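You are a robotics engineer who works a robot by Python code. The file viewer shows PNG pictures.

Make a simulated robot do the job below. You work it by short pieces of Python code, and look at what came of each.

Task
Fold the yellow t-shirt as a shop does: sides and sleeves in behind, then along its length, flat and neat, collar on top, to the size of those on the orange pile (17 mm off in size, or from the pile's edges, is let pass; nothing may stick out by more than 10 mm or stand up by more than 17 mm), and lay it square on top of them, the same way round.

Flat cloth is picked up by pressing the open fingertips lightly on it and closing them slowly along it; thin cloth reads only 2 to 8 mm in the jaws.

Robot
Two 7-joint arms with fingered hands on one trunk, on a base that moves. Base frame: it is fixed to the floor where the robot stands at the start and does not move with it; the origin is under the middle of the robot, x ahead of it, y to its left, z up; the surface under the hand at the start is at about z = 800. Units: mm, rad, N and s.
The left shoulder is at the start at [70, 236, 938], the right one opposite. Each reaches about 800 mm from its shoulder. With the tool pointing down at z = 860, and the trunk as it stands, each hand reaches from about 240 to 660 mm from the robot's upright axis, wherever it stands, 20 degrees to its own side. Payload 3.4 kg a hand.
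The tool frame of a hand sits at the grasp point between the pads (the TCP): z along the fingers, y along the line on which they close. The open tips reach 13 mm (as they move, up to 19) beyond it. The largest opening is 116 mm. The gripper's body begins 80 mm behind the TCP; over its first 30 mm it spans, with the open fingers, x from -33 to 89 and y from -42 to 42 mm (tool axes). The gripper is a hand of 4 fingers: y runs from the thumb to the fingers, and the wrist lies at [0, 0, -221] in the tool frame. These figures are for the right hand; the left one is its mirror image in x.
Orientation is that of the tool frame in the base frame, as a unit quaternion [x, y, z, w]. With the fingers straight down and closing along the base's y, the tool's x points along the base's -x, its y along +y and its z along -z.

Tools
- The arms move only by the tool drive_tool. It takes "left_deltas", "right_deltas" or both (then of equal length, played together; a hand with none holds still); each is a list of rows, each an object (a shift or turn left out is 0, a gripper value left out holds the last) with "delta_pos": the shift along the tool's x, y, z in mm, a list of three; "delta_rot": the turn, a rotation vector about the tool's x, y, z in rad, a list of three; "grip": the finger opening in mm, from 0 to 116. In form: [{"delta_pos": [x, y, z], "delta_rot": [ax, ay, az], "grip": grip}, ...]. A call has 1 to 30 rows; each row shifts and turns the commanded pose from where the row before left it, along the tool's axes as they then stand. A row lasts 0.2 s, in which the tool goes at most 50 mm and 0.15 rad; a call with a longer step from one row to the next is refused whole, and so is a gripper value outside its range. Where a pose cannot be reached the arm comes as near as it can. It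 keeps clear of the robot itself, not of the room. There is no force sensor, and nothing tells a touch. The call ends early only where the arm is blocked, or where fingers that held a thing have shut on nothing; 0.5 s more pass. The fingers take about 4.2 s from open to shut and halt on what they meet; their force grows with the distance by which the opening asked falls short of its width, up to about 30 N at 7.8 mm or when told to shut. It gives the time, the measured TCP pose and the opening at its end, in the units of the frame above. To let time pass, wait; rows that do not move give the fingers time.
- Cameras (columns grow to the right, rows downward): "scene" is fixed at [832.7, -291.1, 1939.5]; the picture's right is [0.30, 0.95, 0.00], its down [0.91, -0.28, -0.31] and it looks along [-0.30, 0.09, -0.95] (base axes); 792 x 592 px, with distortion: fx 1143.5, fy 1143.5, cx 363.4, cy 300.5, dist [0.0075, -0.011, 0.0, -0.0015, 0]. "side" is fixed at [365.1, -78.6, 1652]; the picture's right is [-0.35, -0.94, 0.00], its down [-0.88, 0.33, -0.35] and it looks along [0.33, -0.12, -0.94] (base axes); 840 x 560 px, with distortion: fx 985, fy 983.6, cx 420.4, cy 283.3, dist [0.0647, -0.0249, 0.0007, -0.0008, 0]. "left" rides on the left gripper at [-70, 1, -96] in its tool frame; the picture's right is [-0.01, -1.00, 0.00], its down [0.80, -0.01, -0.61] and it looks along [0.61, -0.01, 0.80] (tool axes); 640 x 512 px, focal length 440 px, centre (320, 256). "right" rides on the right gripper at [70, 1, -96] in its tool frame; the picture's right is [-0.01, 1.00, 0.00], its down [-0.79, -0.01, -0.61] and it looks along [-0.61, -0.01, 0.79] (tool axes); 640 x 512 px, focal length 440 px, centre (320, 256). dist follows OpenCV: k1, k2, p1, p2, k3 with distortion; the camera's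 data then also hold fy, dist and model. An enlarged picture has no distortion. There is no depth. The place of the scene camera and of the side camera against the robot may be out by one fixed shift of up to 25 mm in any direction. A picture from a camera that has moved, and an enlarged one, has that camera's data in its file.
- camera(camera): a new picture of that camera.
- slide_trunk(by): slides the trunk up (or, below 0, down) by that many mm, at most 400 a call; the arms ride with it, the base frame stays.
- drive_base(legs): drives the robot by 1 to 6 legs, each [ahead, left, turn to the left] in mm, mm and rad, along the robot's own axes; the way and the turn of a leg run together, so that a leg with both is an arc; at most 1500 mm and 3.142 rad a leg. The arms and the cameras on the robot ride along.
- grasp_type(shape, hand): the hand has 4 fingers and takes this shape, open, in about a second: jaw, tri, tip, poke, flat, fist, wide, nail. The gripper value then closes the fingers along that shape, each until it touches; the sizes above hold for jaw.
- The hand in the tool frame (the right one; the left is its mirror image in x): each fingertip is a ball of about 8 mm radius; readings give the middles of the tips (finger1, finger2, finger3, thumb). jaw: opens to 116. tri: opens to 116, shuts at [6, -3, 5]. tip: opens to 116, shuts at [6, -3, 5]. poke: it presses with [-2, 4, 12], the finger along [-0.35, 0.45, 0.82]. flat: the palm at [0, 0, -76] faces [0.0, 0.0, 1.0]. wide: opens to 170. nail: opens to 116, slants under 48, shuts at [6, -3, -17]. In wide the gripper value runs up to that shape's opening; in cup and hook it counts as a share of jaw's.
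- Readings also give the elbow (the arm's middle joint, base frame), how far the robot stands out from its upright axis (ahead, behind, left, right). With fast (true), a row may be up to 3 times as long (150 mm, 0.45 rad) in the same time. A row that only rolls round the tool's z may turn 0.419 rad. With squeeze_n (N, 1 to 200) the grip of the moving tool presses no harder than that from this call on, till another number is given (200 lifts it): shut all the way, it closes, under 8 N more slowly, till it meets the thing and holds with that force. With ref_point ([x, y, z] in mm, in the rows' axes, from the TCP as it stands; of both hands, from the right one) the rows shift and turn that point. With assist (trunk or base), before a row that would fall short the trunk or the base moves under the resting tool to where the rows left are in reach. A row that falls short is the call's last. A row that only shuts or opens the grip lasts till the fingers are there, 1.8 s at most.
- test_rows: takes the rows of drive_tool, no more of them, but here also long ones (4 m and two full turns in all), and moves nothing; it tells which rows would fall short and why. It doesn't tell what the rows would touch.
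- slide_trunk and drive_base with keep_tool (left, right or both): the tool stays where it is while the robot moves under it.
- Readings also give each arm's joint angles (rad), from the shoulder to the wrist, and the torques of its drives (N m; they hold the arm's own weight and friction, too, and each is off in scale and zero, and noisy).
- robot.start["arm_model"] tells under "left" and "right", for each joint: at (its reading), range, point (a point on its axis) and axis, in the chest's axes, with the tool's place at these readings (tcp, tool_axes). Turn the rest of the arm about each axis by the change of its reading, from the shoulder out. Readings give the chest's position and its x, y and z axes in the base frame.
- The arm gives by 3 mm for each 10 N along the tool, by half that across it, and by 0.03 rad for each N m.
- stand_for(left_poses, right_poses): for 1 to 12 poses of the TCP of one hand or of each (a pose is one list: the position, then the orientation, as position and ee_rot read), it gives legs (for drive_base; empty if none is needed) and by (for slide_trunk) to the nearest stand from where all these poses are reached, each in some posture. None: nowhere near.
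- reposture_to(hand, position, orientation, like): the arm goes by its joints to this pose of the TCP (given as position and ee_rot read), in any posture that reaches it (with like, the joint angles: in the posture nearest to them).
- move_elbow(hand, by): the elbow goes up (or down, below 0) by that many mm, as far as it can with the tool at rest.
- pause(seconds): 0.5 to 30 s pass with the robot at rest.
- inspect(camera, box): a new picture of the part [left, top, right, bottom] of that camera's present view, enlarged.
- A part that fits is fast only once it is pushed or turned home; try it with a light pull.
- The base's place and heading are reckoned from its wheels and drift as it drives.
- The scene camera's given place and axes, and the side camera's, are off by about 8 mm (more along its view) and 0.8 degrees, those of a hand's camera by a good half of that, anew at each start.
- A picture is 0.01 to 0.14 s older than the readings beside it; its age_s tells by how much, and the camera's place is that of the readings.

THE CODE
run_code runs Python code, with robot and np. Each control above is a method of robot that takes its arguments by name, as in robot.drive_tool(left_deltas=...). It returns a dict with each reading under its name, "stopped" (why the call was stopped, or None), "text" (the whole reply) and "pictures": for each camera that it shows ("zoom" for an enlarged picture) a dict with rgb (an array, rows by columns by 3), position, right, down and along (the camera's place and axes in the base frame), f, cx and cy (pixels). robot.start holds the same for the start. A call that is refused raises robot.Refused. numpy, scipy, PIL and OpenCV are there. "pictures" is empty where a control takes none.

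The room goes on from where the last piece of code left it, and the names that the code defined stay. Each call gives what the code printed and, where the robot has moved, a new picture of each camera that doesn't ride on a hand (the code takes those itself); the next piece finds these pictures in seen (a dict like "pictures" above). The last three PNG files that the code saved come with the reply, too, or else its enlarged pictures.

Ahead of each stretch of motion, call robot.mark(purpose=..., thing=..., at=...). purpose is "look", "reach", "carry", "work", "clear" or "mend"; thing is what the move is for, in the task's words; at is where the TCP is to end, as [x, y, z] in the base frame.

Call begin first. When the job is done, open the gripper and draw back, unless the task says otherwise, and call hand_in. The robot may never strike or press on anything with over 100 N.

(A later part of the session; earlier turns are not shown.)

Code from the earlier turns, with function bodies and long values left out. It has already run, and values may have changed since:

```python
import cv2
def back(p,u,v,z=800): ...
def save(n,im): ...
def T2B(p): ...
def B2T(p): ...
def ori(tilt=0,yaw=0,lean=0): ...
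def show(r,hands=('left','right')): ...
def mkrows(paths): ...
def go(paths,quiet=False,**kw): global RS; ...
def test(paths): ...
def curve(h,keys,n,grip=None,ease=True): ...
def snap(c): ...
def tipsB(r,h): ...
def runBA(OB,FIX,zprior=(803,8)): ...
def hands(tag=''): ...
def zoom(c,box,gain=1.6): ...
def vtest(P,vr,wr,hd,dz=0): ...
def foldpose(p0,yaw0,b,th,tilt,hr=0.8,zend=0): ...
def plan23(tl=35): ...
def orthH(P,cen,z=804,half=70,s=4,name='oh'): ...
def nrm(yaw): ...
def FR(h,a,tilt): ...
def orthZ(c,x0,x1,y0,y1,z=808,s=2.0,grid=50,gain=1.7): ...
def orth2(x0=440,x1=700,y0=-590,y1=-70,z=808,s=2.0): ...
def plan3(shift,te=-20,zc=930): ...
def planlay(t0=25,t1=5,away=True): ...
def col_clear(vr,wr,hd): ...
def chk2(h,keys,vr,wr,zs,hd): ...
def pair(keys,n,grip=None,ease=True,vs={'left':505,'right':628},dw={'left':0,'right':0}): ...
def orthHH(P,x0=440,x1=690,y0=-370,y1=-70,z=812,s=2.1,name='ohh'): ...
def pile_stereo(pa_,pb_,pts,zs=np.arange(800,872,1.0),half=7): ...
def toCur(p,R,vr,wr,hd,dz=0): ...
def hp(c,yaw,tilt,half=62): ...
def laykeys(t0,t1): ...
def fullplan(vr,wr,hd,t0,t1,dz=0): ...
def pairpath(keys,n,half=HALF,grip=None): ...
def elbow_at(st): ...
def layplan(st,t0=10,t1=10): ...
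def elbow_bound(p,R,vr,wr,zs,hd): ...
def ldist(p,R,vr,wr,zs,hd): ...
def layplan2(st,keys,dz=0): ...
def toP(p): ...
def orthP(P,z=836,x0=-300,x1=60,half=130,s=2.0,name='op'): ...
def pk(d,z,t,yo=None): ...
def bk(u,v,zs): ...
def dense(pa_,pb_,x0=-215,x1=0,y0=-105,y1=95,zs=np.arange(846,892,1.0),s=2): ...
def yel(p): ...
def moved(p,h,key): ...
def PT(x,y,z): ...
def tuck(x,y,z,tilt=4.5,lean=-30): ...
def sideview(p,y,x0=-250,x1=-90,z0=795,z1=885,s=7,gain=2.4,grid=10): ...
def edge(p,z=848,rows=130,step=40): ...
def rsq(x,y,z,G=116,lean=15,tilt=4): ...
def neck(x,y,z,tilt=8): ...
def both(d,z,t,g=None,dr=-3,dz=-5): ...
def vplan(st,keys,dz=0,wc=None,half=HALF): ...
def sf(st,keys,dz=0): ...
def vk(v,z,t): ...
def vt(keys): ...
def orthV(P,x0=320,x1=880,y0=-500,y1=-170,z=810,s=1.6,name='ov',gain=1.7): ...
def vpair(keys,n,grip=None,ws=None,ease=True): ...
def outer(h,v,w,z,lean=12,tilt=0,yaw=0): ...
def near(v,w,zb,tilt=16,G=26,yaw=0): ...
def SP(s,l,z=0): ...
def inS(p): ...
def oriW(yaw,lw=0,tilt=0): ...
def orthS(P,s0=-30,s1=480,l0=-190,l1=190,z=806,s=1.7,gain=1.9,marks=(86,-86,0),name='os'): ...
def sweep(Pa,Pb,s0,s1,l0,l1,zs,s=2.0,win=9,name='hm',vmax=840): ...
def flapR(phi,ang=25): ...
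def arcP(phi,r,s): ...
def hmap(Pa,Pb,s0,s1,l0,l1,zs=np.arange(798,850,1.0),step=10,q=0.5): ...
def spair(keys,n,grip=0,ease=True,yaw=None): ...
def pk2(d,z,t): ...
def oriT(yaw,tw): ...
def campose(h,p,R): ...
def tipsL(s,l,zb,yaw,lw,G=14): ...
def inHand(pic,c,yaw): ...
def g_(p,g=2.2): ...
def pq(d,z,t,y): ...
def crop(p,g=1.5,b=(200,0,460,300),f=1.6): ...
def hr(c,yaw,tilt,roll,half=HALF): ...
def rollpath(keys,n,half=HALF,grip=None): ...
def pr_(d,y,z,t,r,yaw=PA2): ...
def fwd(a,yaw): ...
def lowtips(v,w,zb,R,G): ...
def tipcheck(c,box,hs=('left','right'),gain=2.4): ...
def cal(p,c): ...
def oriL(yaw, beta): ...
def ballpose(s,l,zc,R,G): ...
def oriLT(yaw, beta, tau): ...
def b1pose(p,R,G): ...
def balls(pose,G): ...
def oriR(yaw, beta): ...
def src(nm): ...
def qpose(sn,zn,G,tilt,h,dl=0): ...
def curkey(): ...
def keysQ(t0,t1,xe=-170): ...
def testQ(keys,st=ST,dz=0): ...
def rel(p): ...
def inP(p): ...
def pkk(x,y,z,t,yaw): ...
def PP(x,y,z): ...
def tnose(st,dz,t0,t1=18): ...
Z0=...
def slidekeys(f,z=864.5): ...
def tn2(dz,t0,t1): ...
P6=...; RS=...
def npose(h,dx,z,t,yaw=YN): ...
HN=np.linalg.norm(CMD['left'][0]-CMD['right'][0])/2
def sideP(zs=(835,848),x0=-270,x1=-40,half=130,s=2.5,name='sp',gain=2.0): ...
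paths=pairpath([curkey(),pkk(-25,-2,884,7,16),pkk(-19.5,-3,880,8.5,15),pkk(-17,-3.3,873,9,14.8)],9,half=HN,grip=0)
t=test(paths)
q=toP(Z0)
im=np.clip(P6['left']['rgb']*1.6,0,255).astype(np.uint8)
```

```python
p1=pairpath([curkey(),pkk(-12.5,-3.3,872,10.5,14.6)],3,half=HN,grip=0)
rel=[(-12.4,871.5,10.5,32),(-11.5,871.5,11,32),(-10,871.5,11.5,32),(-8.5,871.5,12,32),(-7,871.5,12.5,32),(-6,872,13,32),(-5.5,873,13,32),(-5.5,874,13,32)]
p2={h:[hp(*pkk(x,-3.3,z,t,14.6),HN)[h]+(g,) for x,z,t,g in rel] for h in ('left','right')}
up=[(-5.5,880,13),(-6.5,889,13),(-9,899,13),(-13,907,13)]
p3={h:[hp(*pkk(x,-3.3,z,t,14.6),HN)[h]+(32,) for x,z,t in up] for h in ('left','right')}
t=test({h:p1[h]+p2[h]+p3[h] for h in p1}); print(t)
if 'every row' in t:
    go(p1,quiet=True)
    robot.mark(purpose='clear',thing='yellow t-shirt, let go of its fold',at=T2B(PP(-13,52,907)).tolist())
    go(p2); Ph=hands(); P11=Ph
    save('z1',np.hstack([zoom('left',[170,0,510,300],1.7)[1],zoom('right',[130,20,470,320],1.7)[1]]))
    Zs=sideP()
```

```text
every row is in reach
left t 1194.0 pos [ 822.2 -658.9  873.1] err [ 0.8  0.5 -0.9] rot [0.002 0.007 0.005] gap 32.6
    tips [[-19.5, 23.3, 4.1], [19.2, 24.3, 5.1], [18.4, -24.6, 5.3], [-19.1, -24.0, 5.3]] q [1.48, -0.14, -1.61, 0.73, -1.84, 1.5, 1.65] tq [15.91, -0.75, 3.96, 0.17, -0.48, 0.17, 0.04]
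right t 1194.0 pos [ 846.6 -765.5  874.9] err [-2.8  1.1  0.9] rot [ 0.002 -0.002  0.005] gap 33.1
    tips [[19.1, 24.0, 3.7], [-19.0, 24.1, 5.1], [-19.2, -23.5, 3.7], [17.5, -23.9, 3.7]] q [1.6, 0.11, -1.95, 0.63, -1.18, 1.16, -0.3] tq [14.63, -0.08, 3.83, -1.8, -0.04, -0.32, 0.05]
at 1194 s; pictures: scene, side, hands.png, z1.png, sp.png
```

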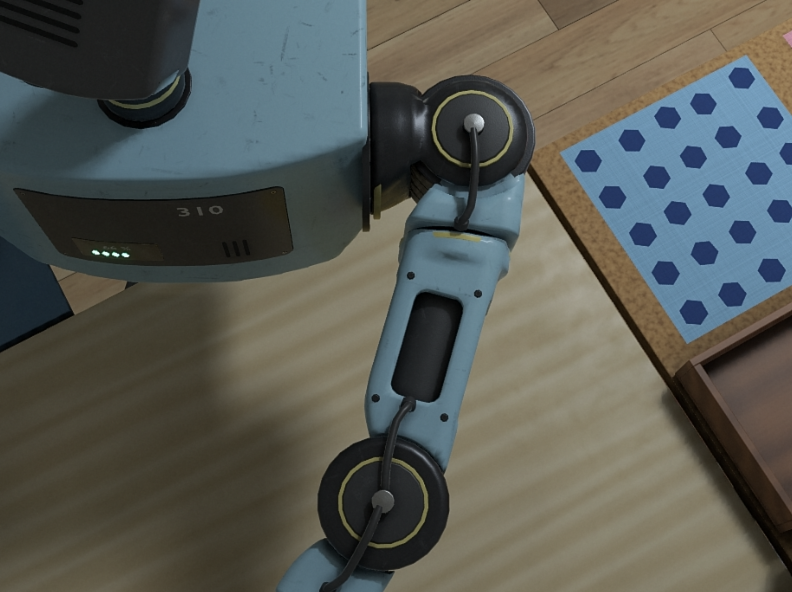

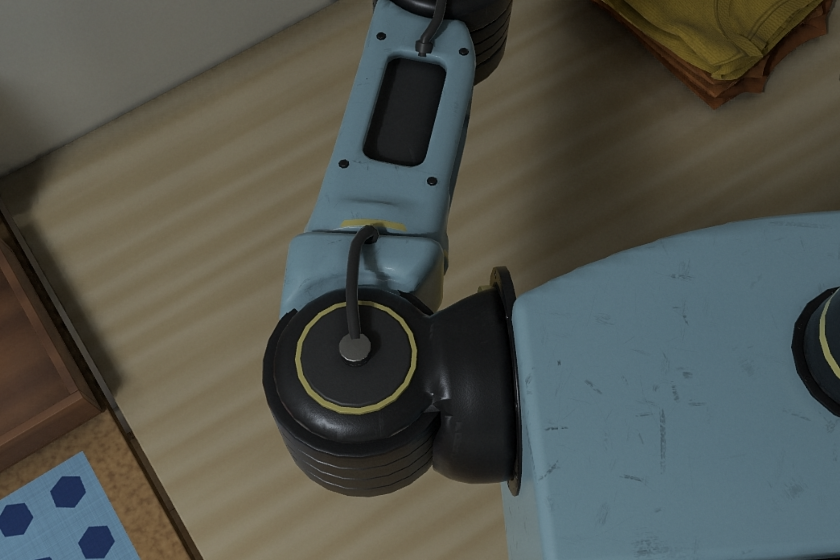

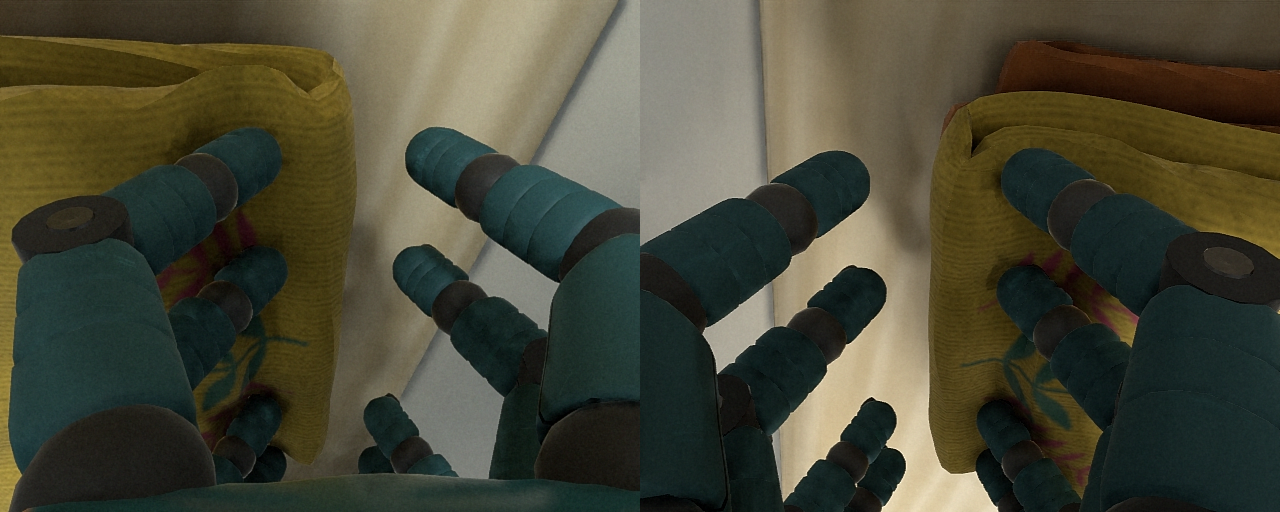

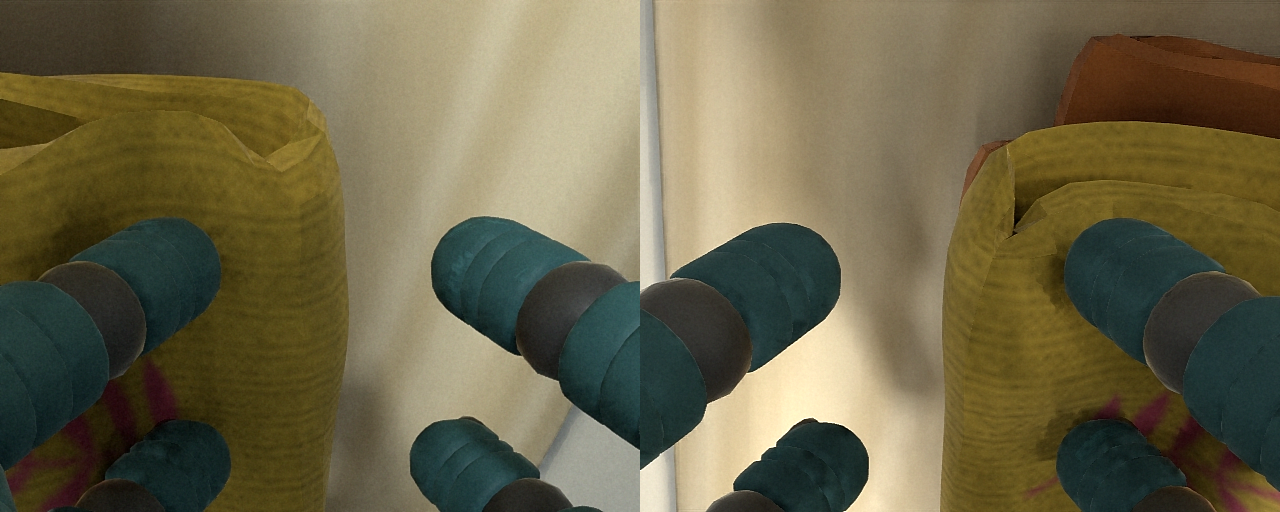

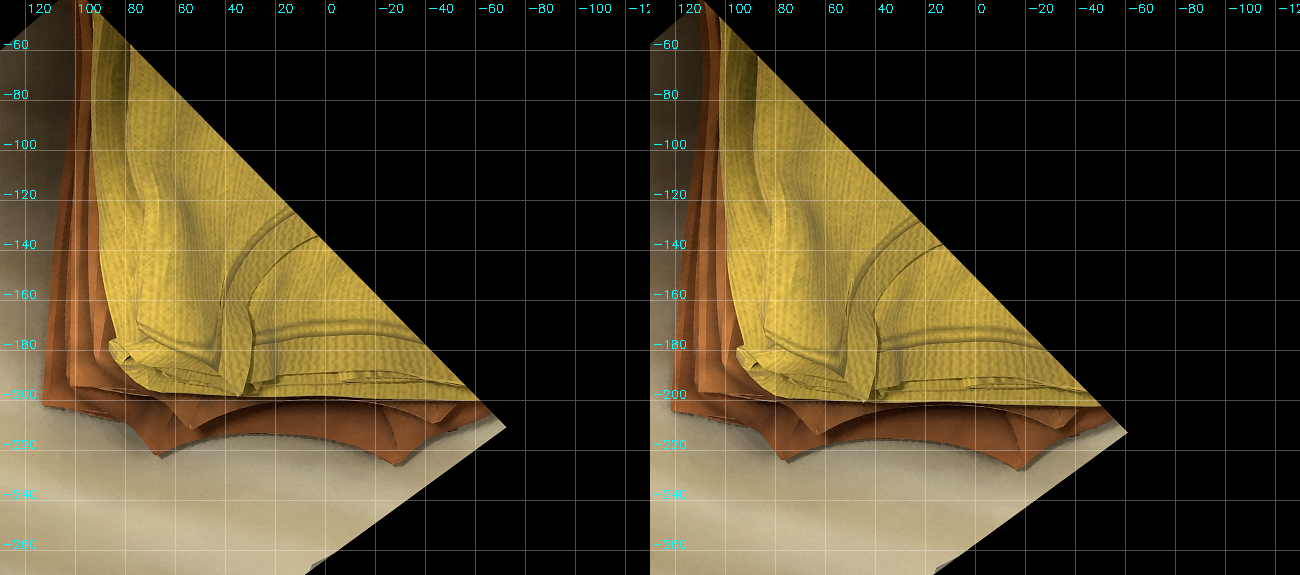

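```python
p3={h:[hp(*pkk(x,-3.3,z,t,14.4),HN)[h]+(32,) for x,z,t in [(-5.5,880,13),(-6.5,889,13),(-9,900,13),(-15,911,12.5),(-25,920,12),(-38,925,11),(-50,927,10),(-56,927,9.5)]] for h in ('left','right')}
t=test(p3); print(t)
if 'every row' in t:
    go(p3); Ph=hands(); P12=Ph
    orthP([Ph['left'],Ph['right']],z=855,x0=-230,x1=40,half=130,s=2.5)
    Zs=sideP()
```

```text
every row is in reach
left t 1196.9 pos [ 773.4 -670.2  926.6] err [ 0.9  0.6 -0.4] rot [ 0.004  0.003 -0.   ] gap 32.6
    tips [[-19.5, 23.3, 4.1], [19.2, 24.3, 5.1], [18.4, -24.6, 5.3], [-19.1, -24.0, 5.3]] q [1.56, -0.12, -1.54, 0.89, -1.77, 1.62, 1.76] tq [15.08, -0.45, 4.68, 0.05, -0.33, 0.16, -0.03]
right t 1196.9 pos [ 797.8 -777.2  928.4] err [-2.2  1.   1.4] rot [ 0.002 -0.002  0.007] gap 33.1
    tips [[19.1, 24.0, 3.7], [-18.9, 23.8, 3.5], [-19.2, -23.5, 3.7], [17.5, -23.9, 3.7]] q [1.78, 0.34, -1.96, 1.02, -1.21, 1.24, -0.15] tq [13.59, -0.68, 5.28, -2.17, -0.05, -0.22, 0.04]
at 1197 s; pictures: scene, side, hands.png, op.png, sp.png
```

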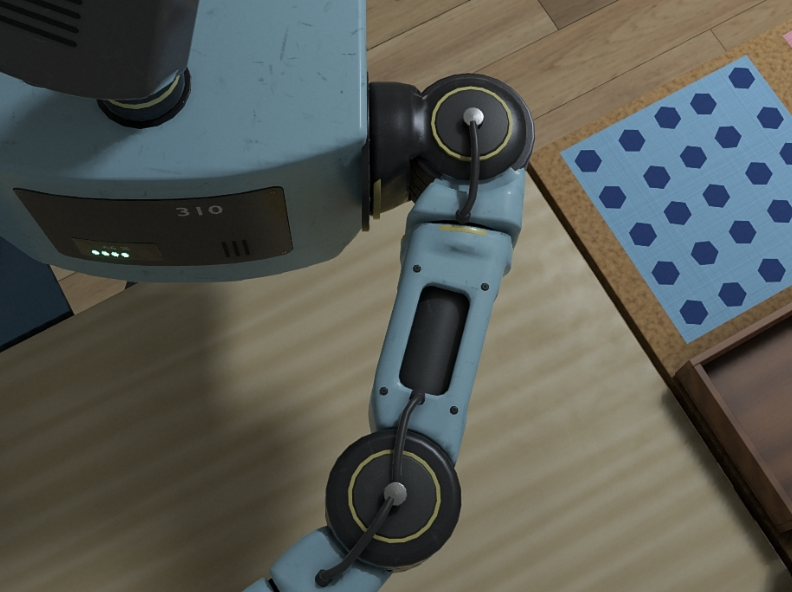

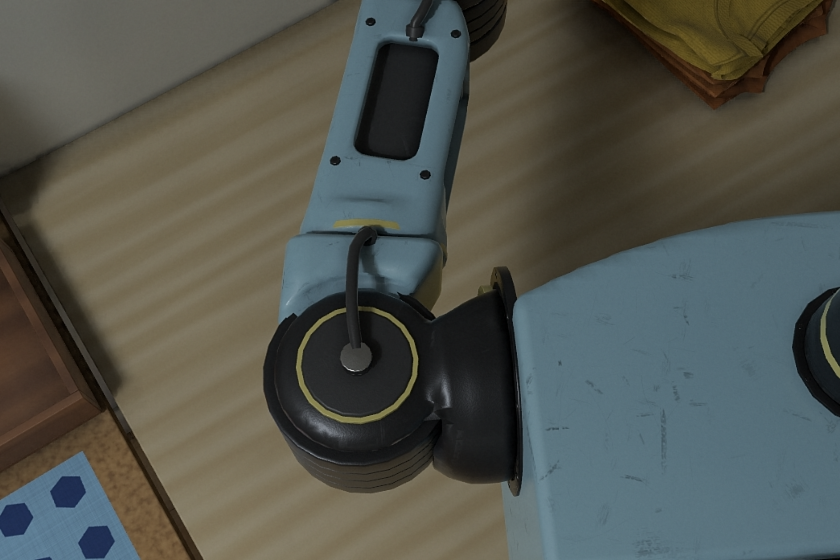

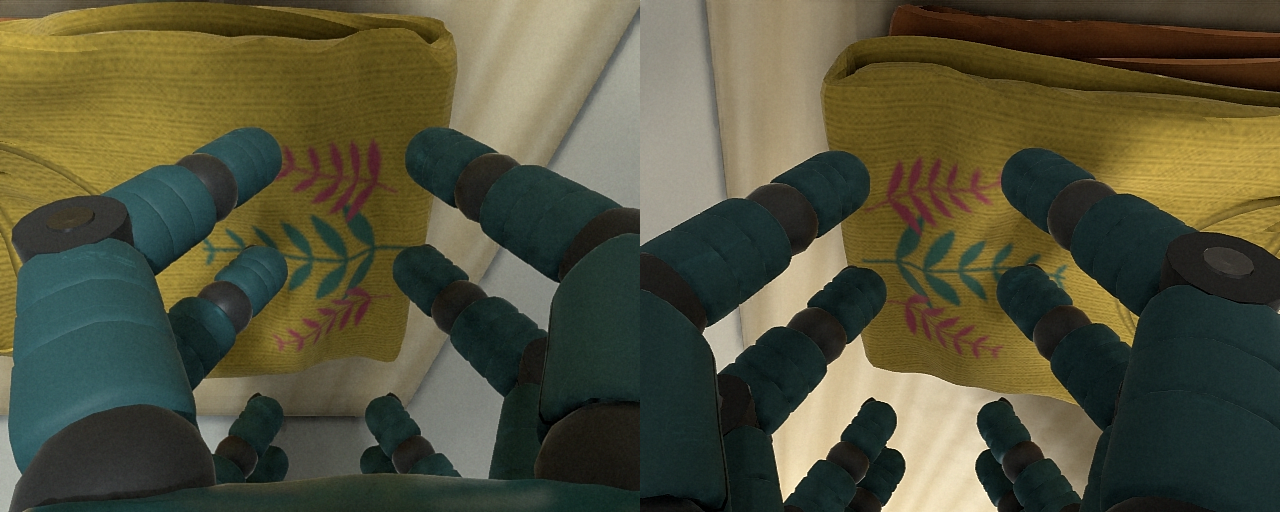

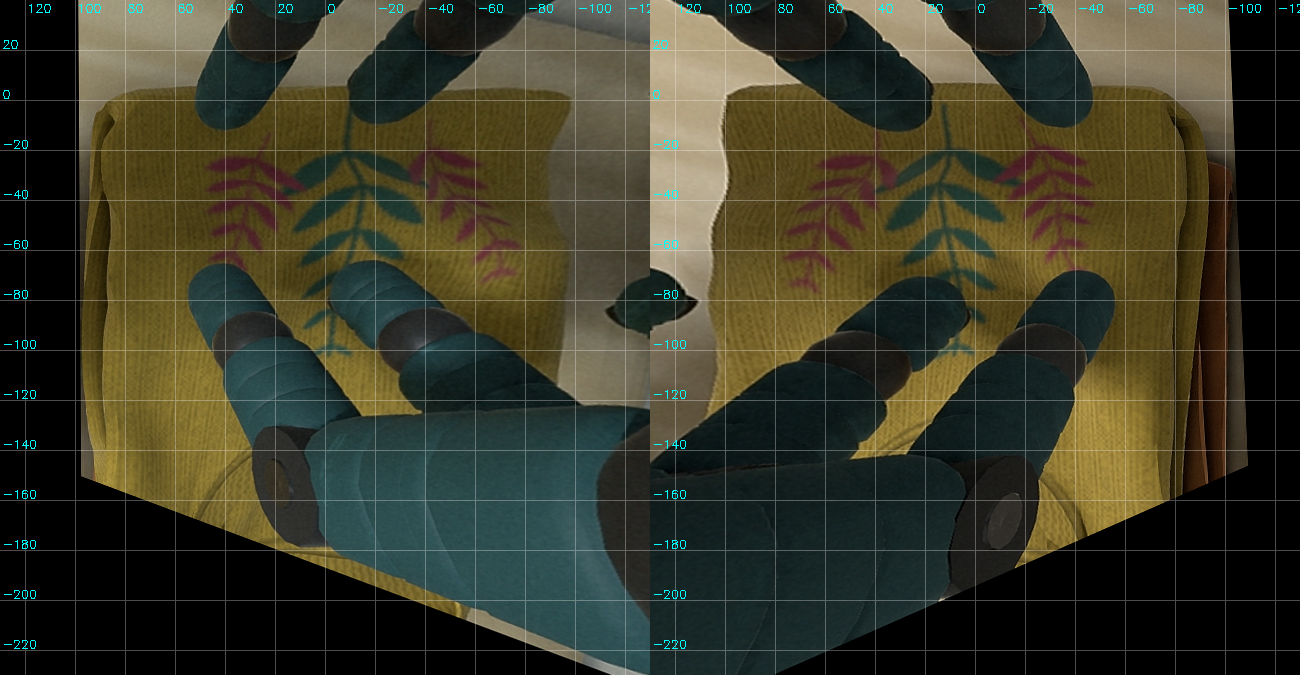

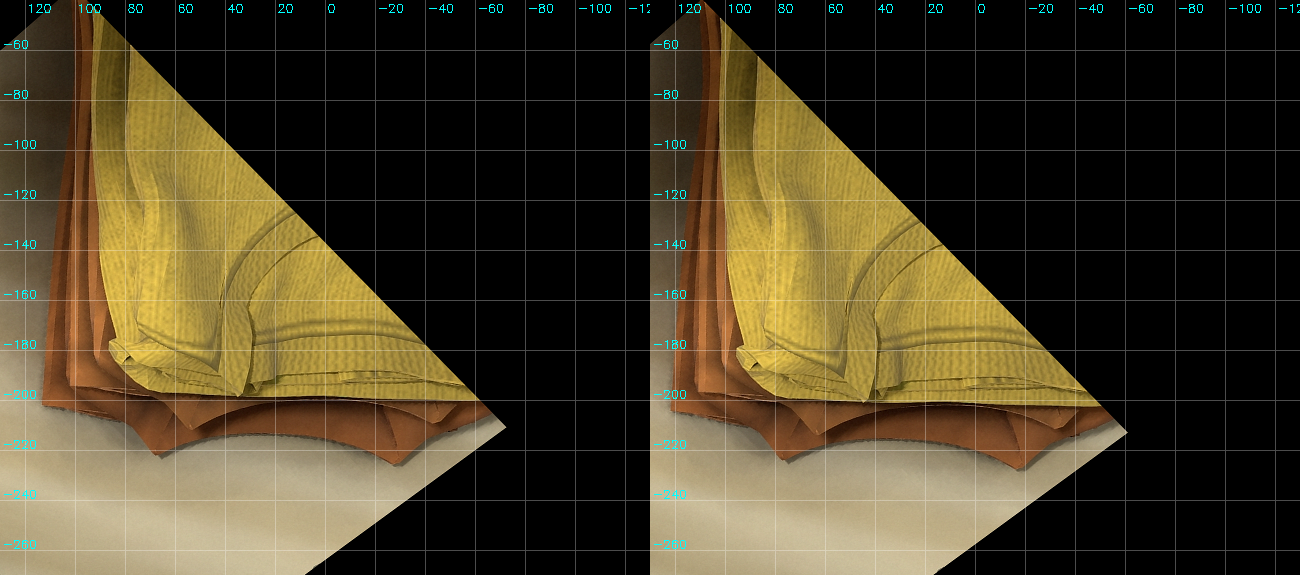

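```python
robot.mark(purpose='reach',thing='the shoulders of the yellow t-shirt',at=T2B(PP(-150,55,925)).tolist())
p={h:curve(h,[hp(*pkk(-150,0,925,4,13.6),HN+2)[h]],9,32) for h in ('left','right')}
t=test(p); print(t)
if 'every row' in t:
    go(p); Ph=hands(); P13=Ph
    orthP([Ph['left'],Ph['right']],z=850,x0=-250,x1=20,half=130,s=2.5)
    print(B2T(RS['right_elbow']).round())
```

```text
every row is in reach
left t 1199.1 pos [ 680.8 -686.2  925. ] err [0.4 0.8 0. ] rot [0.001 0.    0.001] gap 32.6
    tips [[-19.5, 23.3, 4.1], [19.2, 24.3, 5.1], [18.4, -24.6, 5.3], [-19.1, -24.0, 5.3]] q [1.52, -0.16, -1.5, 1.07, -1.72, 1.64, 1.96] tq [13.55, -0.64, 5.47, 0.79, -0.13, 0.02, -0.02]
right t 1199.1 pos [ 705.1 -798.   926. ] err [-2.4  0.5  1. ] rot [-0.    -0.001  0.005] gap 33.1
    tips [[19.1, 24.0, 3.7], [-18.9, 23.8, 3.5], [-19.2, -23.5, 3.7], [17.5, -23.9, 3.7]] q [1.91, 0.62, -2.06, 1.45, -1.26, 1.26, -0.02] tq [12.43, -1.26, 5.93, -2.29, -0.02, -0.08, 0.04]
[ 391. -839. 1212.]
at 1199 s; pictures: scene, side, hands.png, op.png
```

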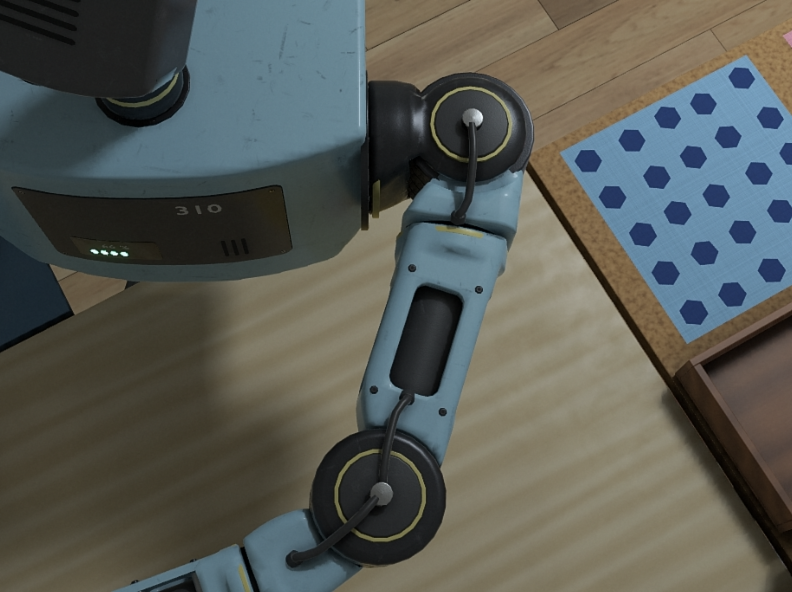

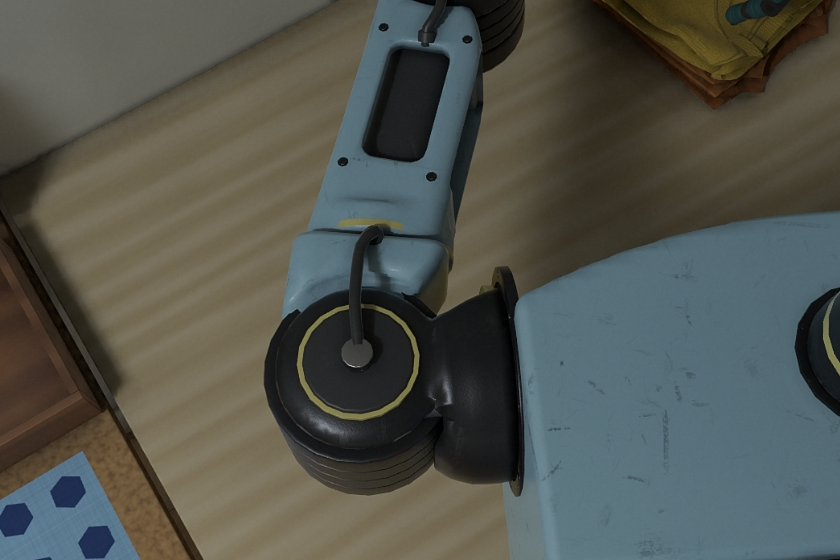

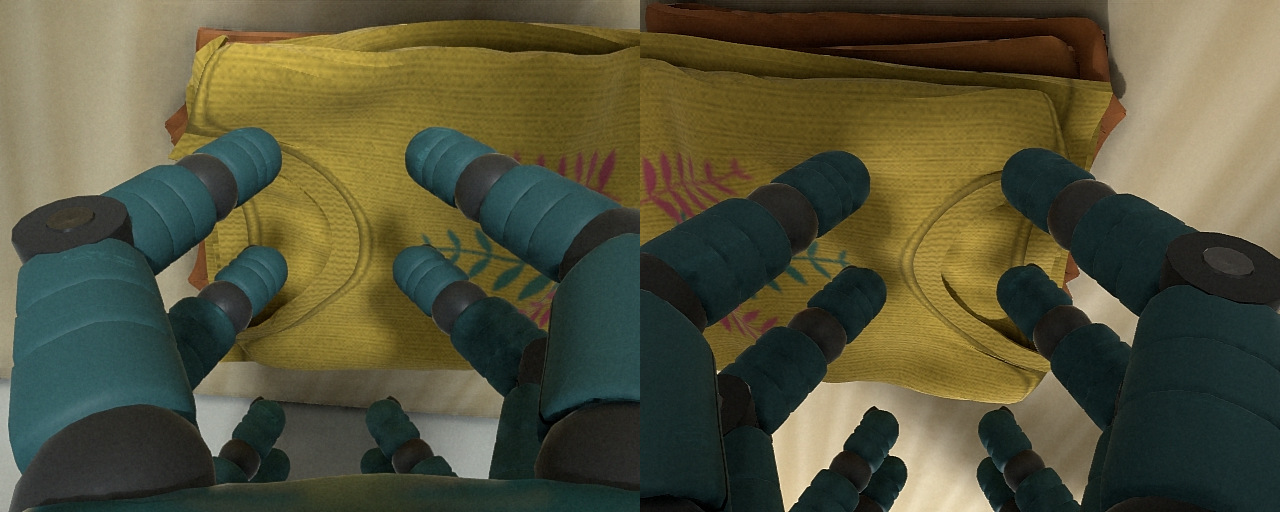

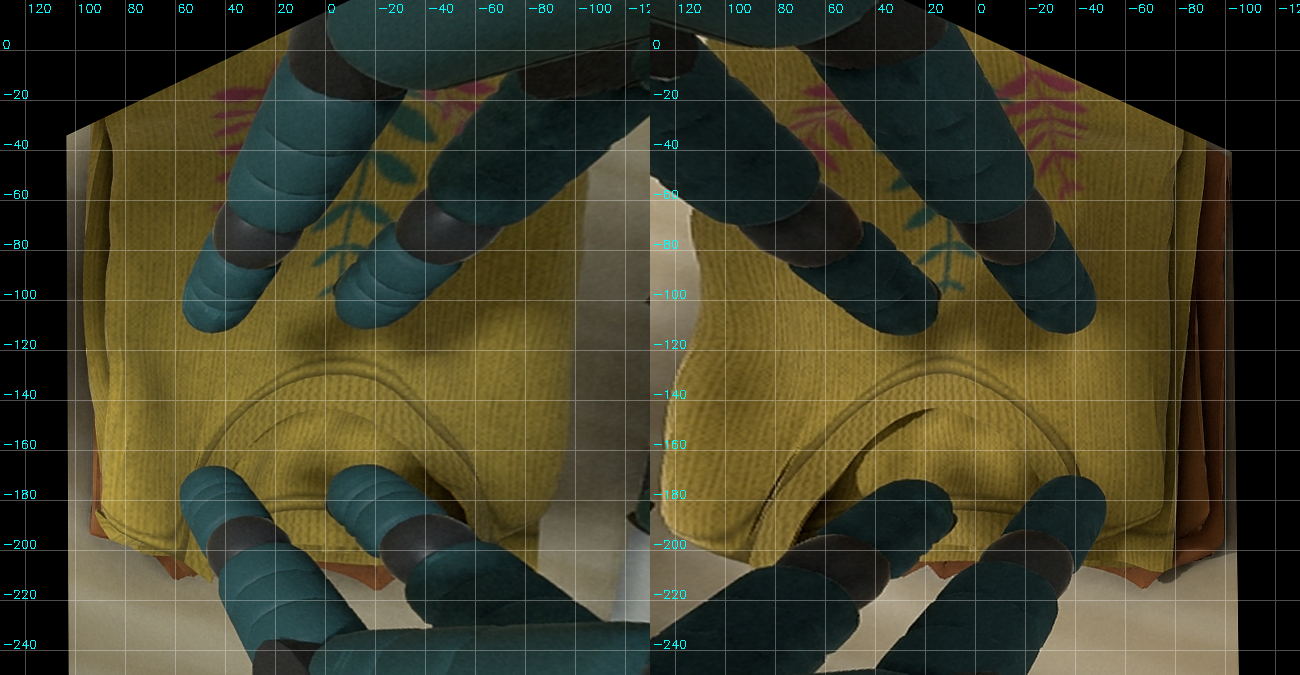

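```python
robot.mark(purpose='reach',thing='the left edge of the yellow t-shirt',at=T2B(PP(-133,127,847)).tolist())
Rn=ori(0,13.2+6)
p={'left':curve('left',[(PP(-142,100,918),ori(2,16)),(PP(-134,127,885),Rn),(PP(-133,127,847),Rn)],13,32)}
t=test(p); print(t)
if 'every row' in t:
    go(p); Ph=hands(); P14=Ph
    Z14,im=zoom('side',[560,0,840,160]); save('zs',im)
    save('z1',zoom('left',[120,60,560,412],1.7)[1])
```

```text
every row is in reach
left t 1202.1 pos [ 681.4 -614.1  847.4] err [-0.1  1.2  0.4] rot [ 0.003  0.003 -0.003] gap 32.6
    tips [[-19.5, 23.3, 4.1], [19.2, 24.3, 5.1], [18.4, -24.6, 5.3], [-19.1, -24.0, 5.3]] q [1.36, 0.15, -1.56, 1.46, -1.77, 1.53, 2.14] tq [12.95, -0.61, 6.14, 1.36, -0.21, 0.02, -0.01]
at 1202 s; pictures: scene, side, hands.png, zs.png, z1.png
```

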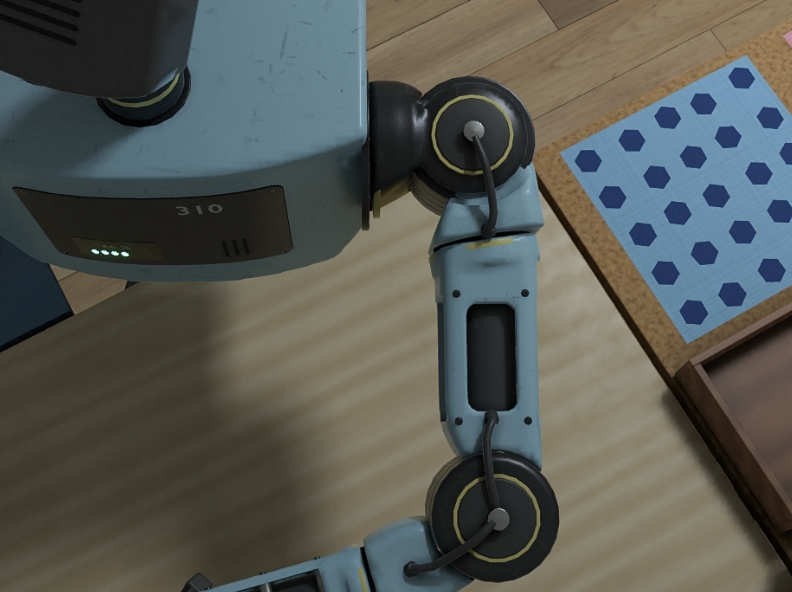

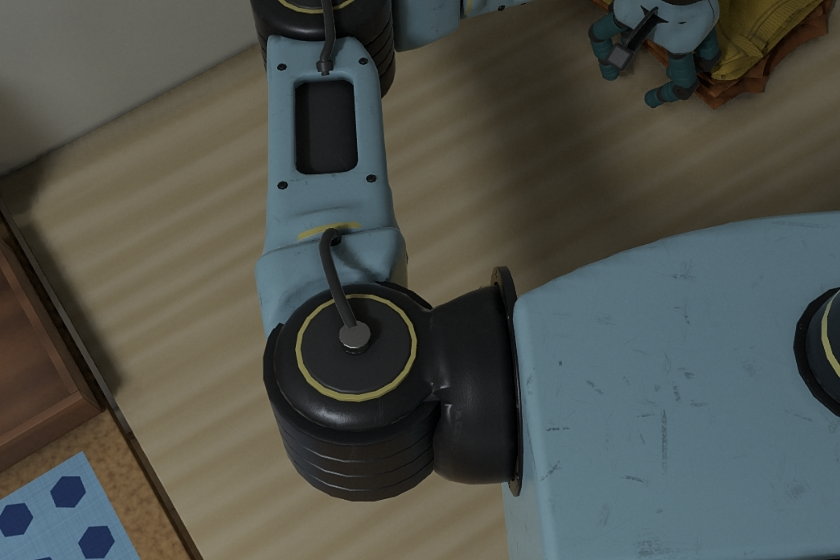

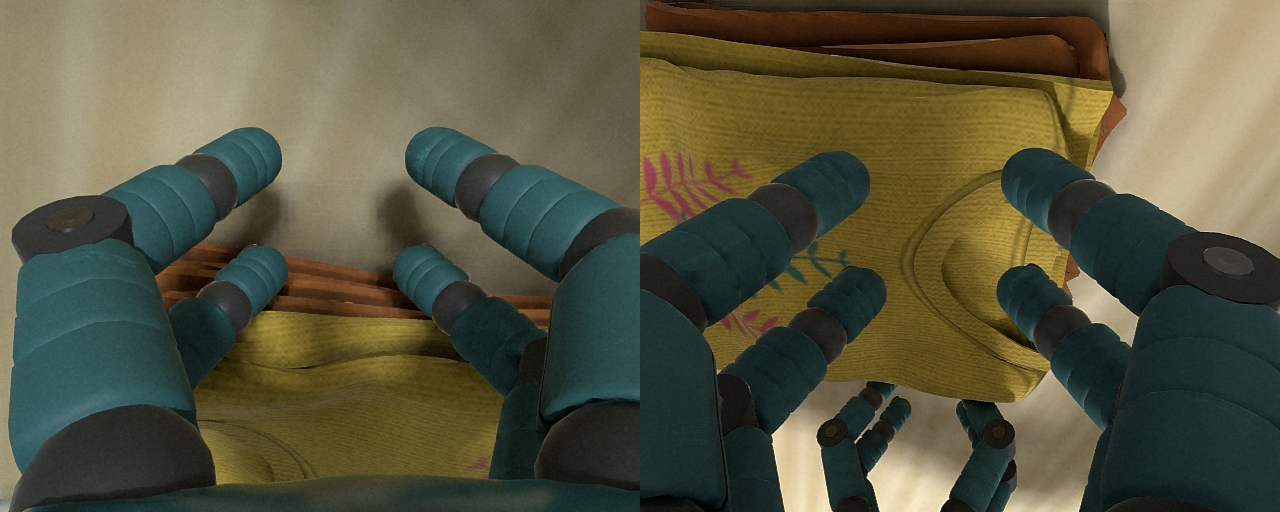

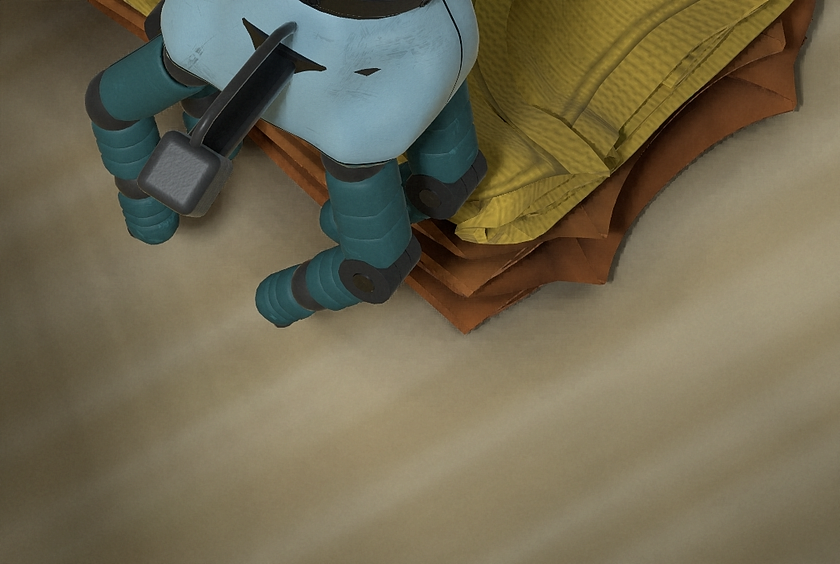

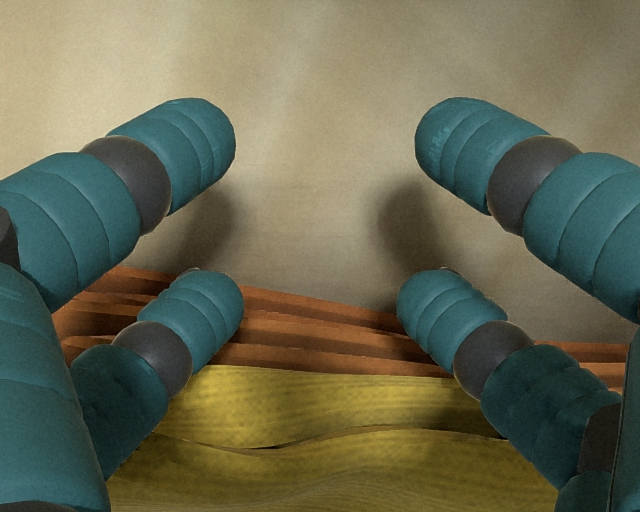

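```python
q=toP(P14['left']); print(q['position'].round(1))
for nm,px in (('yellow low front',(400,318)),('yellow low mid',(330,314)),('yellow low rear',(265,311)),('yellow up',(400,356)),('yellow up rear',(280,369)),('orange top low edge',(340,300))):
    print(nm,[np.round(back(q,*px,z),1).tolist() for z in (830,840,850,860)])
q=toP(P13['left']); print(q['position'].round(1))
for nm,px in (('yl',(480,20)),('yl',(420,22)),('yl',(340,29)),('yl',(300,35)),('yu',(480,49)),('yu',(400,47)),('yu',(330,47))):
    print(nm,[np.round(back(q,*px,z),1).tolist() for z in (840,850,860)])
```

```text
[-146.3  193.6  947.8]
yellow low front [[-102.9, 78.7, 830.0], [-106.6, 88.4, 840.0], [-110.2, 98.2, 850.0], [-113.9, 107.9, 860.0]]
yellow low mid [[-129.4, 78.1, 830.0], [-130.8, 87.9, 840.0], [-132.2, 97.7, 850.0], [-133.7, 107.5, 860.0]]
yellow low rear [[-153.5, 77.1, 830.0], [-152.9, 87.0, 840.0], [-152.3, 96.9, 850.0], [-151.7, 106.8, 860.0]]
yellow up [[-98.1, 57.3, 830.0], [-102.2, 68.9, 840.0], [-106.3, 80.4, 850.0], [-110.4, 92.0, 860.0]]
yellow up rear [[-146.2, 44.2, 830.0], [-146.2, 56.9, 840.0], [-146.2, 69.5, 850.0], [-146.2, 82.2, 860.0]]
orange top low edge [[-126.6, 85.5, 830.0], [-128.3, 94.7, 840.0], [-129.9, 103.8, 850.0], [-131.6, 113.0, 860.0]]
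[-164.1  124.6 1024.5]
yl [[-87.9, 95.3, 840.0], [-92.1, 96.9, 850.0], [-96.2, 98.5, 860.0]]
yl [[-111.3, 94.6, 840.0], [-114.2, 96.2, 850.0], [-117.1, 97.9, 860.0]]
yl [[-142.0, 92.2, 840.0], [-143.2, 93.9, 850.0], [-144.4, 95.7, 860.0]]
yl [[-157.2, 90.1, 840.0], [-157.6, 92.0, 850.0], [-158.0, 93.9, 860.0]]
yu [[-85.5, 85.0, 840.0], [-89.7, 87.1, 850.0], [-94.0, 89.3, 860.0]]
yu [[-118.0, 85.8, 840.0], [-120.5, 87.9, 850.0], [-123.0, 90.0, 860.0]]
yu [[-145.6, 85.9, 840.0], [-146.6, 88.0, 850.0], [-147.6, 90.1, 860.0]]
at 1202 s; pictures: none, as the robot has not moved
```

```python
robot.mark(purpose='work',thing='yellow t-shirt, nudge its near end square on the pile',at=T2B(PP(-133,112,852)).tolist())
p={'left':[(PP(-133,y,z),ori(0,13.2+yw),32) for y,z,yw in ((125,849.5,6),(122,851,6),(119,851.5,6.5),(116.5,851.5,7),(114,852,7.5),(112.5,852,8),(112,852,8))]}
go(p); Ph=hands(); P15=Ph
orthP([P14['right'],Ph['right']],z=848,x0=-240,x1=-20,half=130,s=2.5)
save('z1',zoom('left',[120,60,560,412],1.7)[1])
```

```text
left t 1203.8 pos [ 685.1 -628.4  852.4] err [0.1 1.5 0.4] rot [ 0.008  0.006 -0.004] gap 32.3
    tips [[-19.5, 23.3, 4.1], [19.4, 23.7, 5.2], [19.0, -23.5, 4.0], [-19.1, -24.0, 5.3]] q [1.37, 0.1, -1.55, 1.37, -1.76, 1.54, 2.14] tq [13.35, -1.34, 5.43, 0.58, -0.34, -0.18, 0.06]
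at 1204 s; pictures: scene, side, hands.png, op.png, z1.png
```

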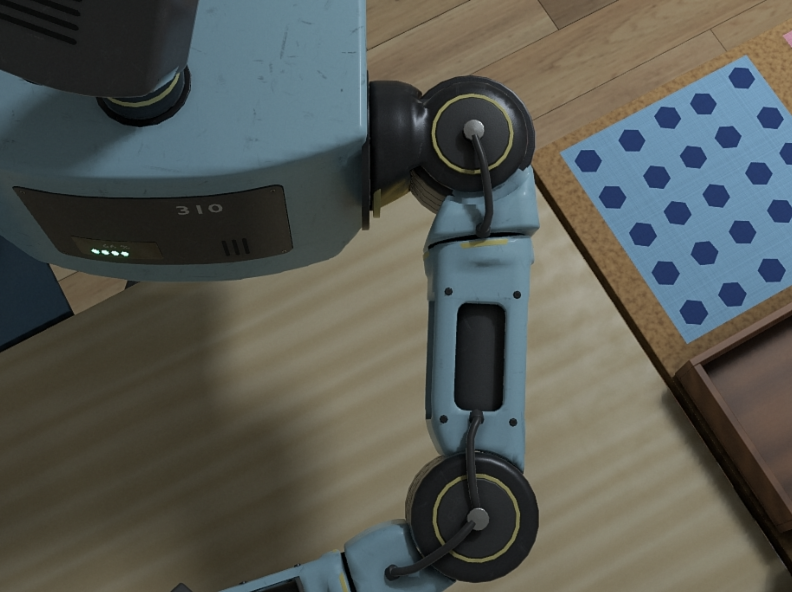

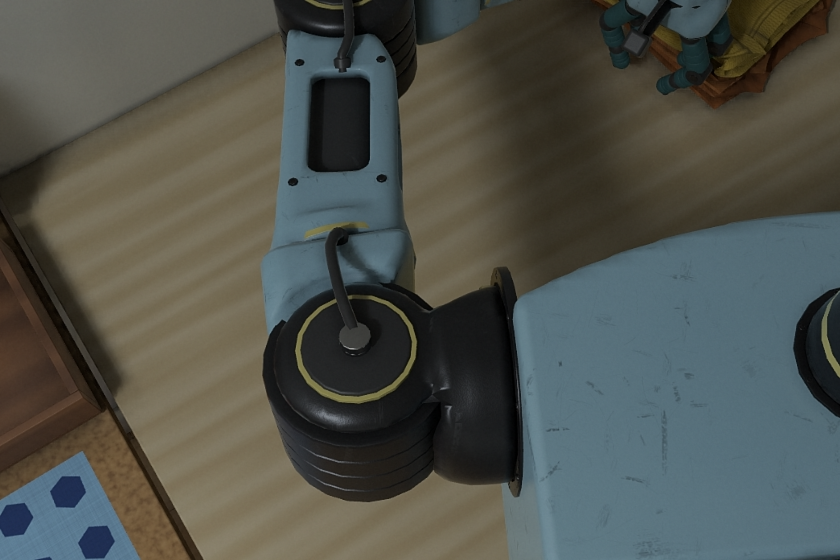

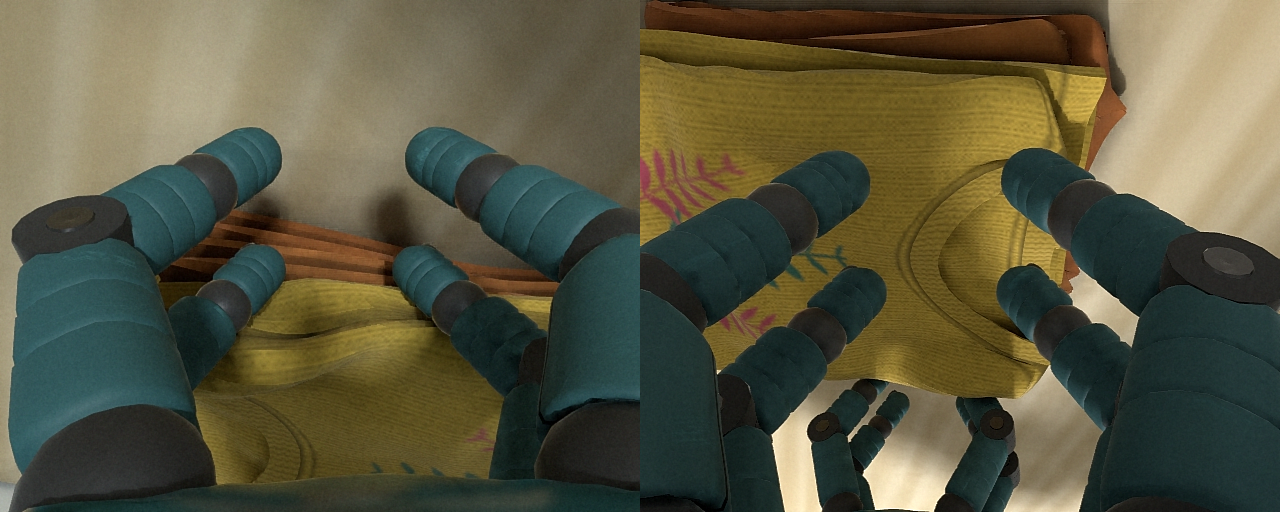

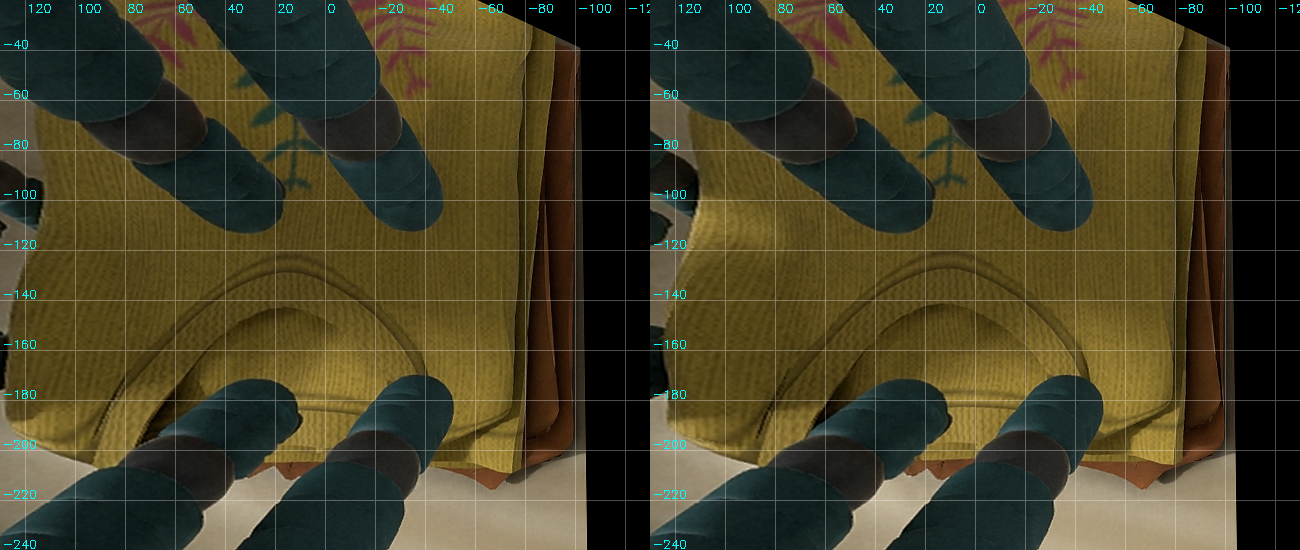

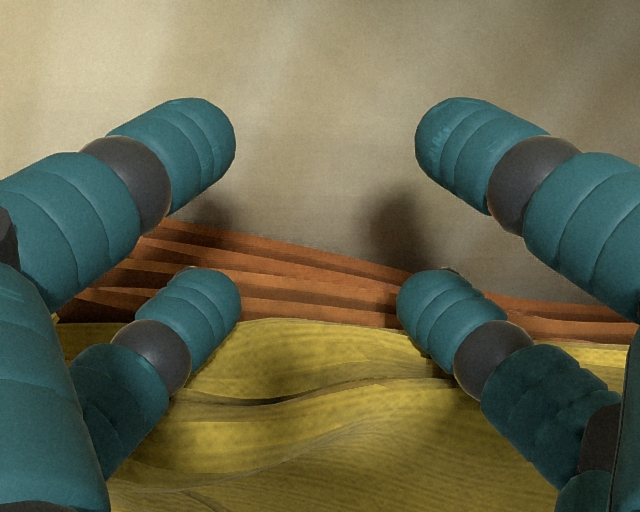

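```python
p={'left':[(PP(-133,y,z),ori(0,13.2+yw),32) for y,z,yw in ((112.5,854.5,8),(112.3,857,8),(110.5,858,8),(108,858,8.3),(105.5,858,8.6),(104,858,9),(103.5,858,9))]}
go(p); Ph=hands(); P16=Ph
orthP([P15['right'],Ph['right']],z=848,x0=-240,x1=-20,half=130,s=2.5)
save('z1',zoom('left',[120,60,560,412],1.7)[1])
```

```text
left t 1205.4 pos [ 686.7 -637.1  858.1] err [-0.1  1.   0.1] rot [ 0.007  0.002 -0.003] gap 32.2
    tips [[-19.5, 23.3, 4.1], [19.4, 23.7, 5.2], [19.0, -23.5, 4.0], [-19.1, -24.0, 5.3]] q [1.38, 0.06, -1.54, 1.33, -1.76, 1.54, 2.15] tq [14.42, -1.39, 5.87, 0.6, -0.13, 0.01, -0.05]
at 1205 s; pictures: scene, side, hands.png, op.png, z1.png
```

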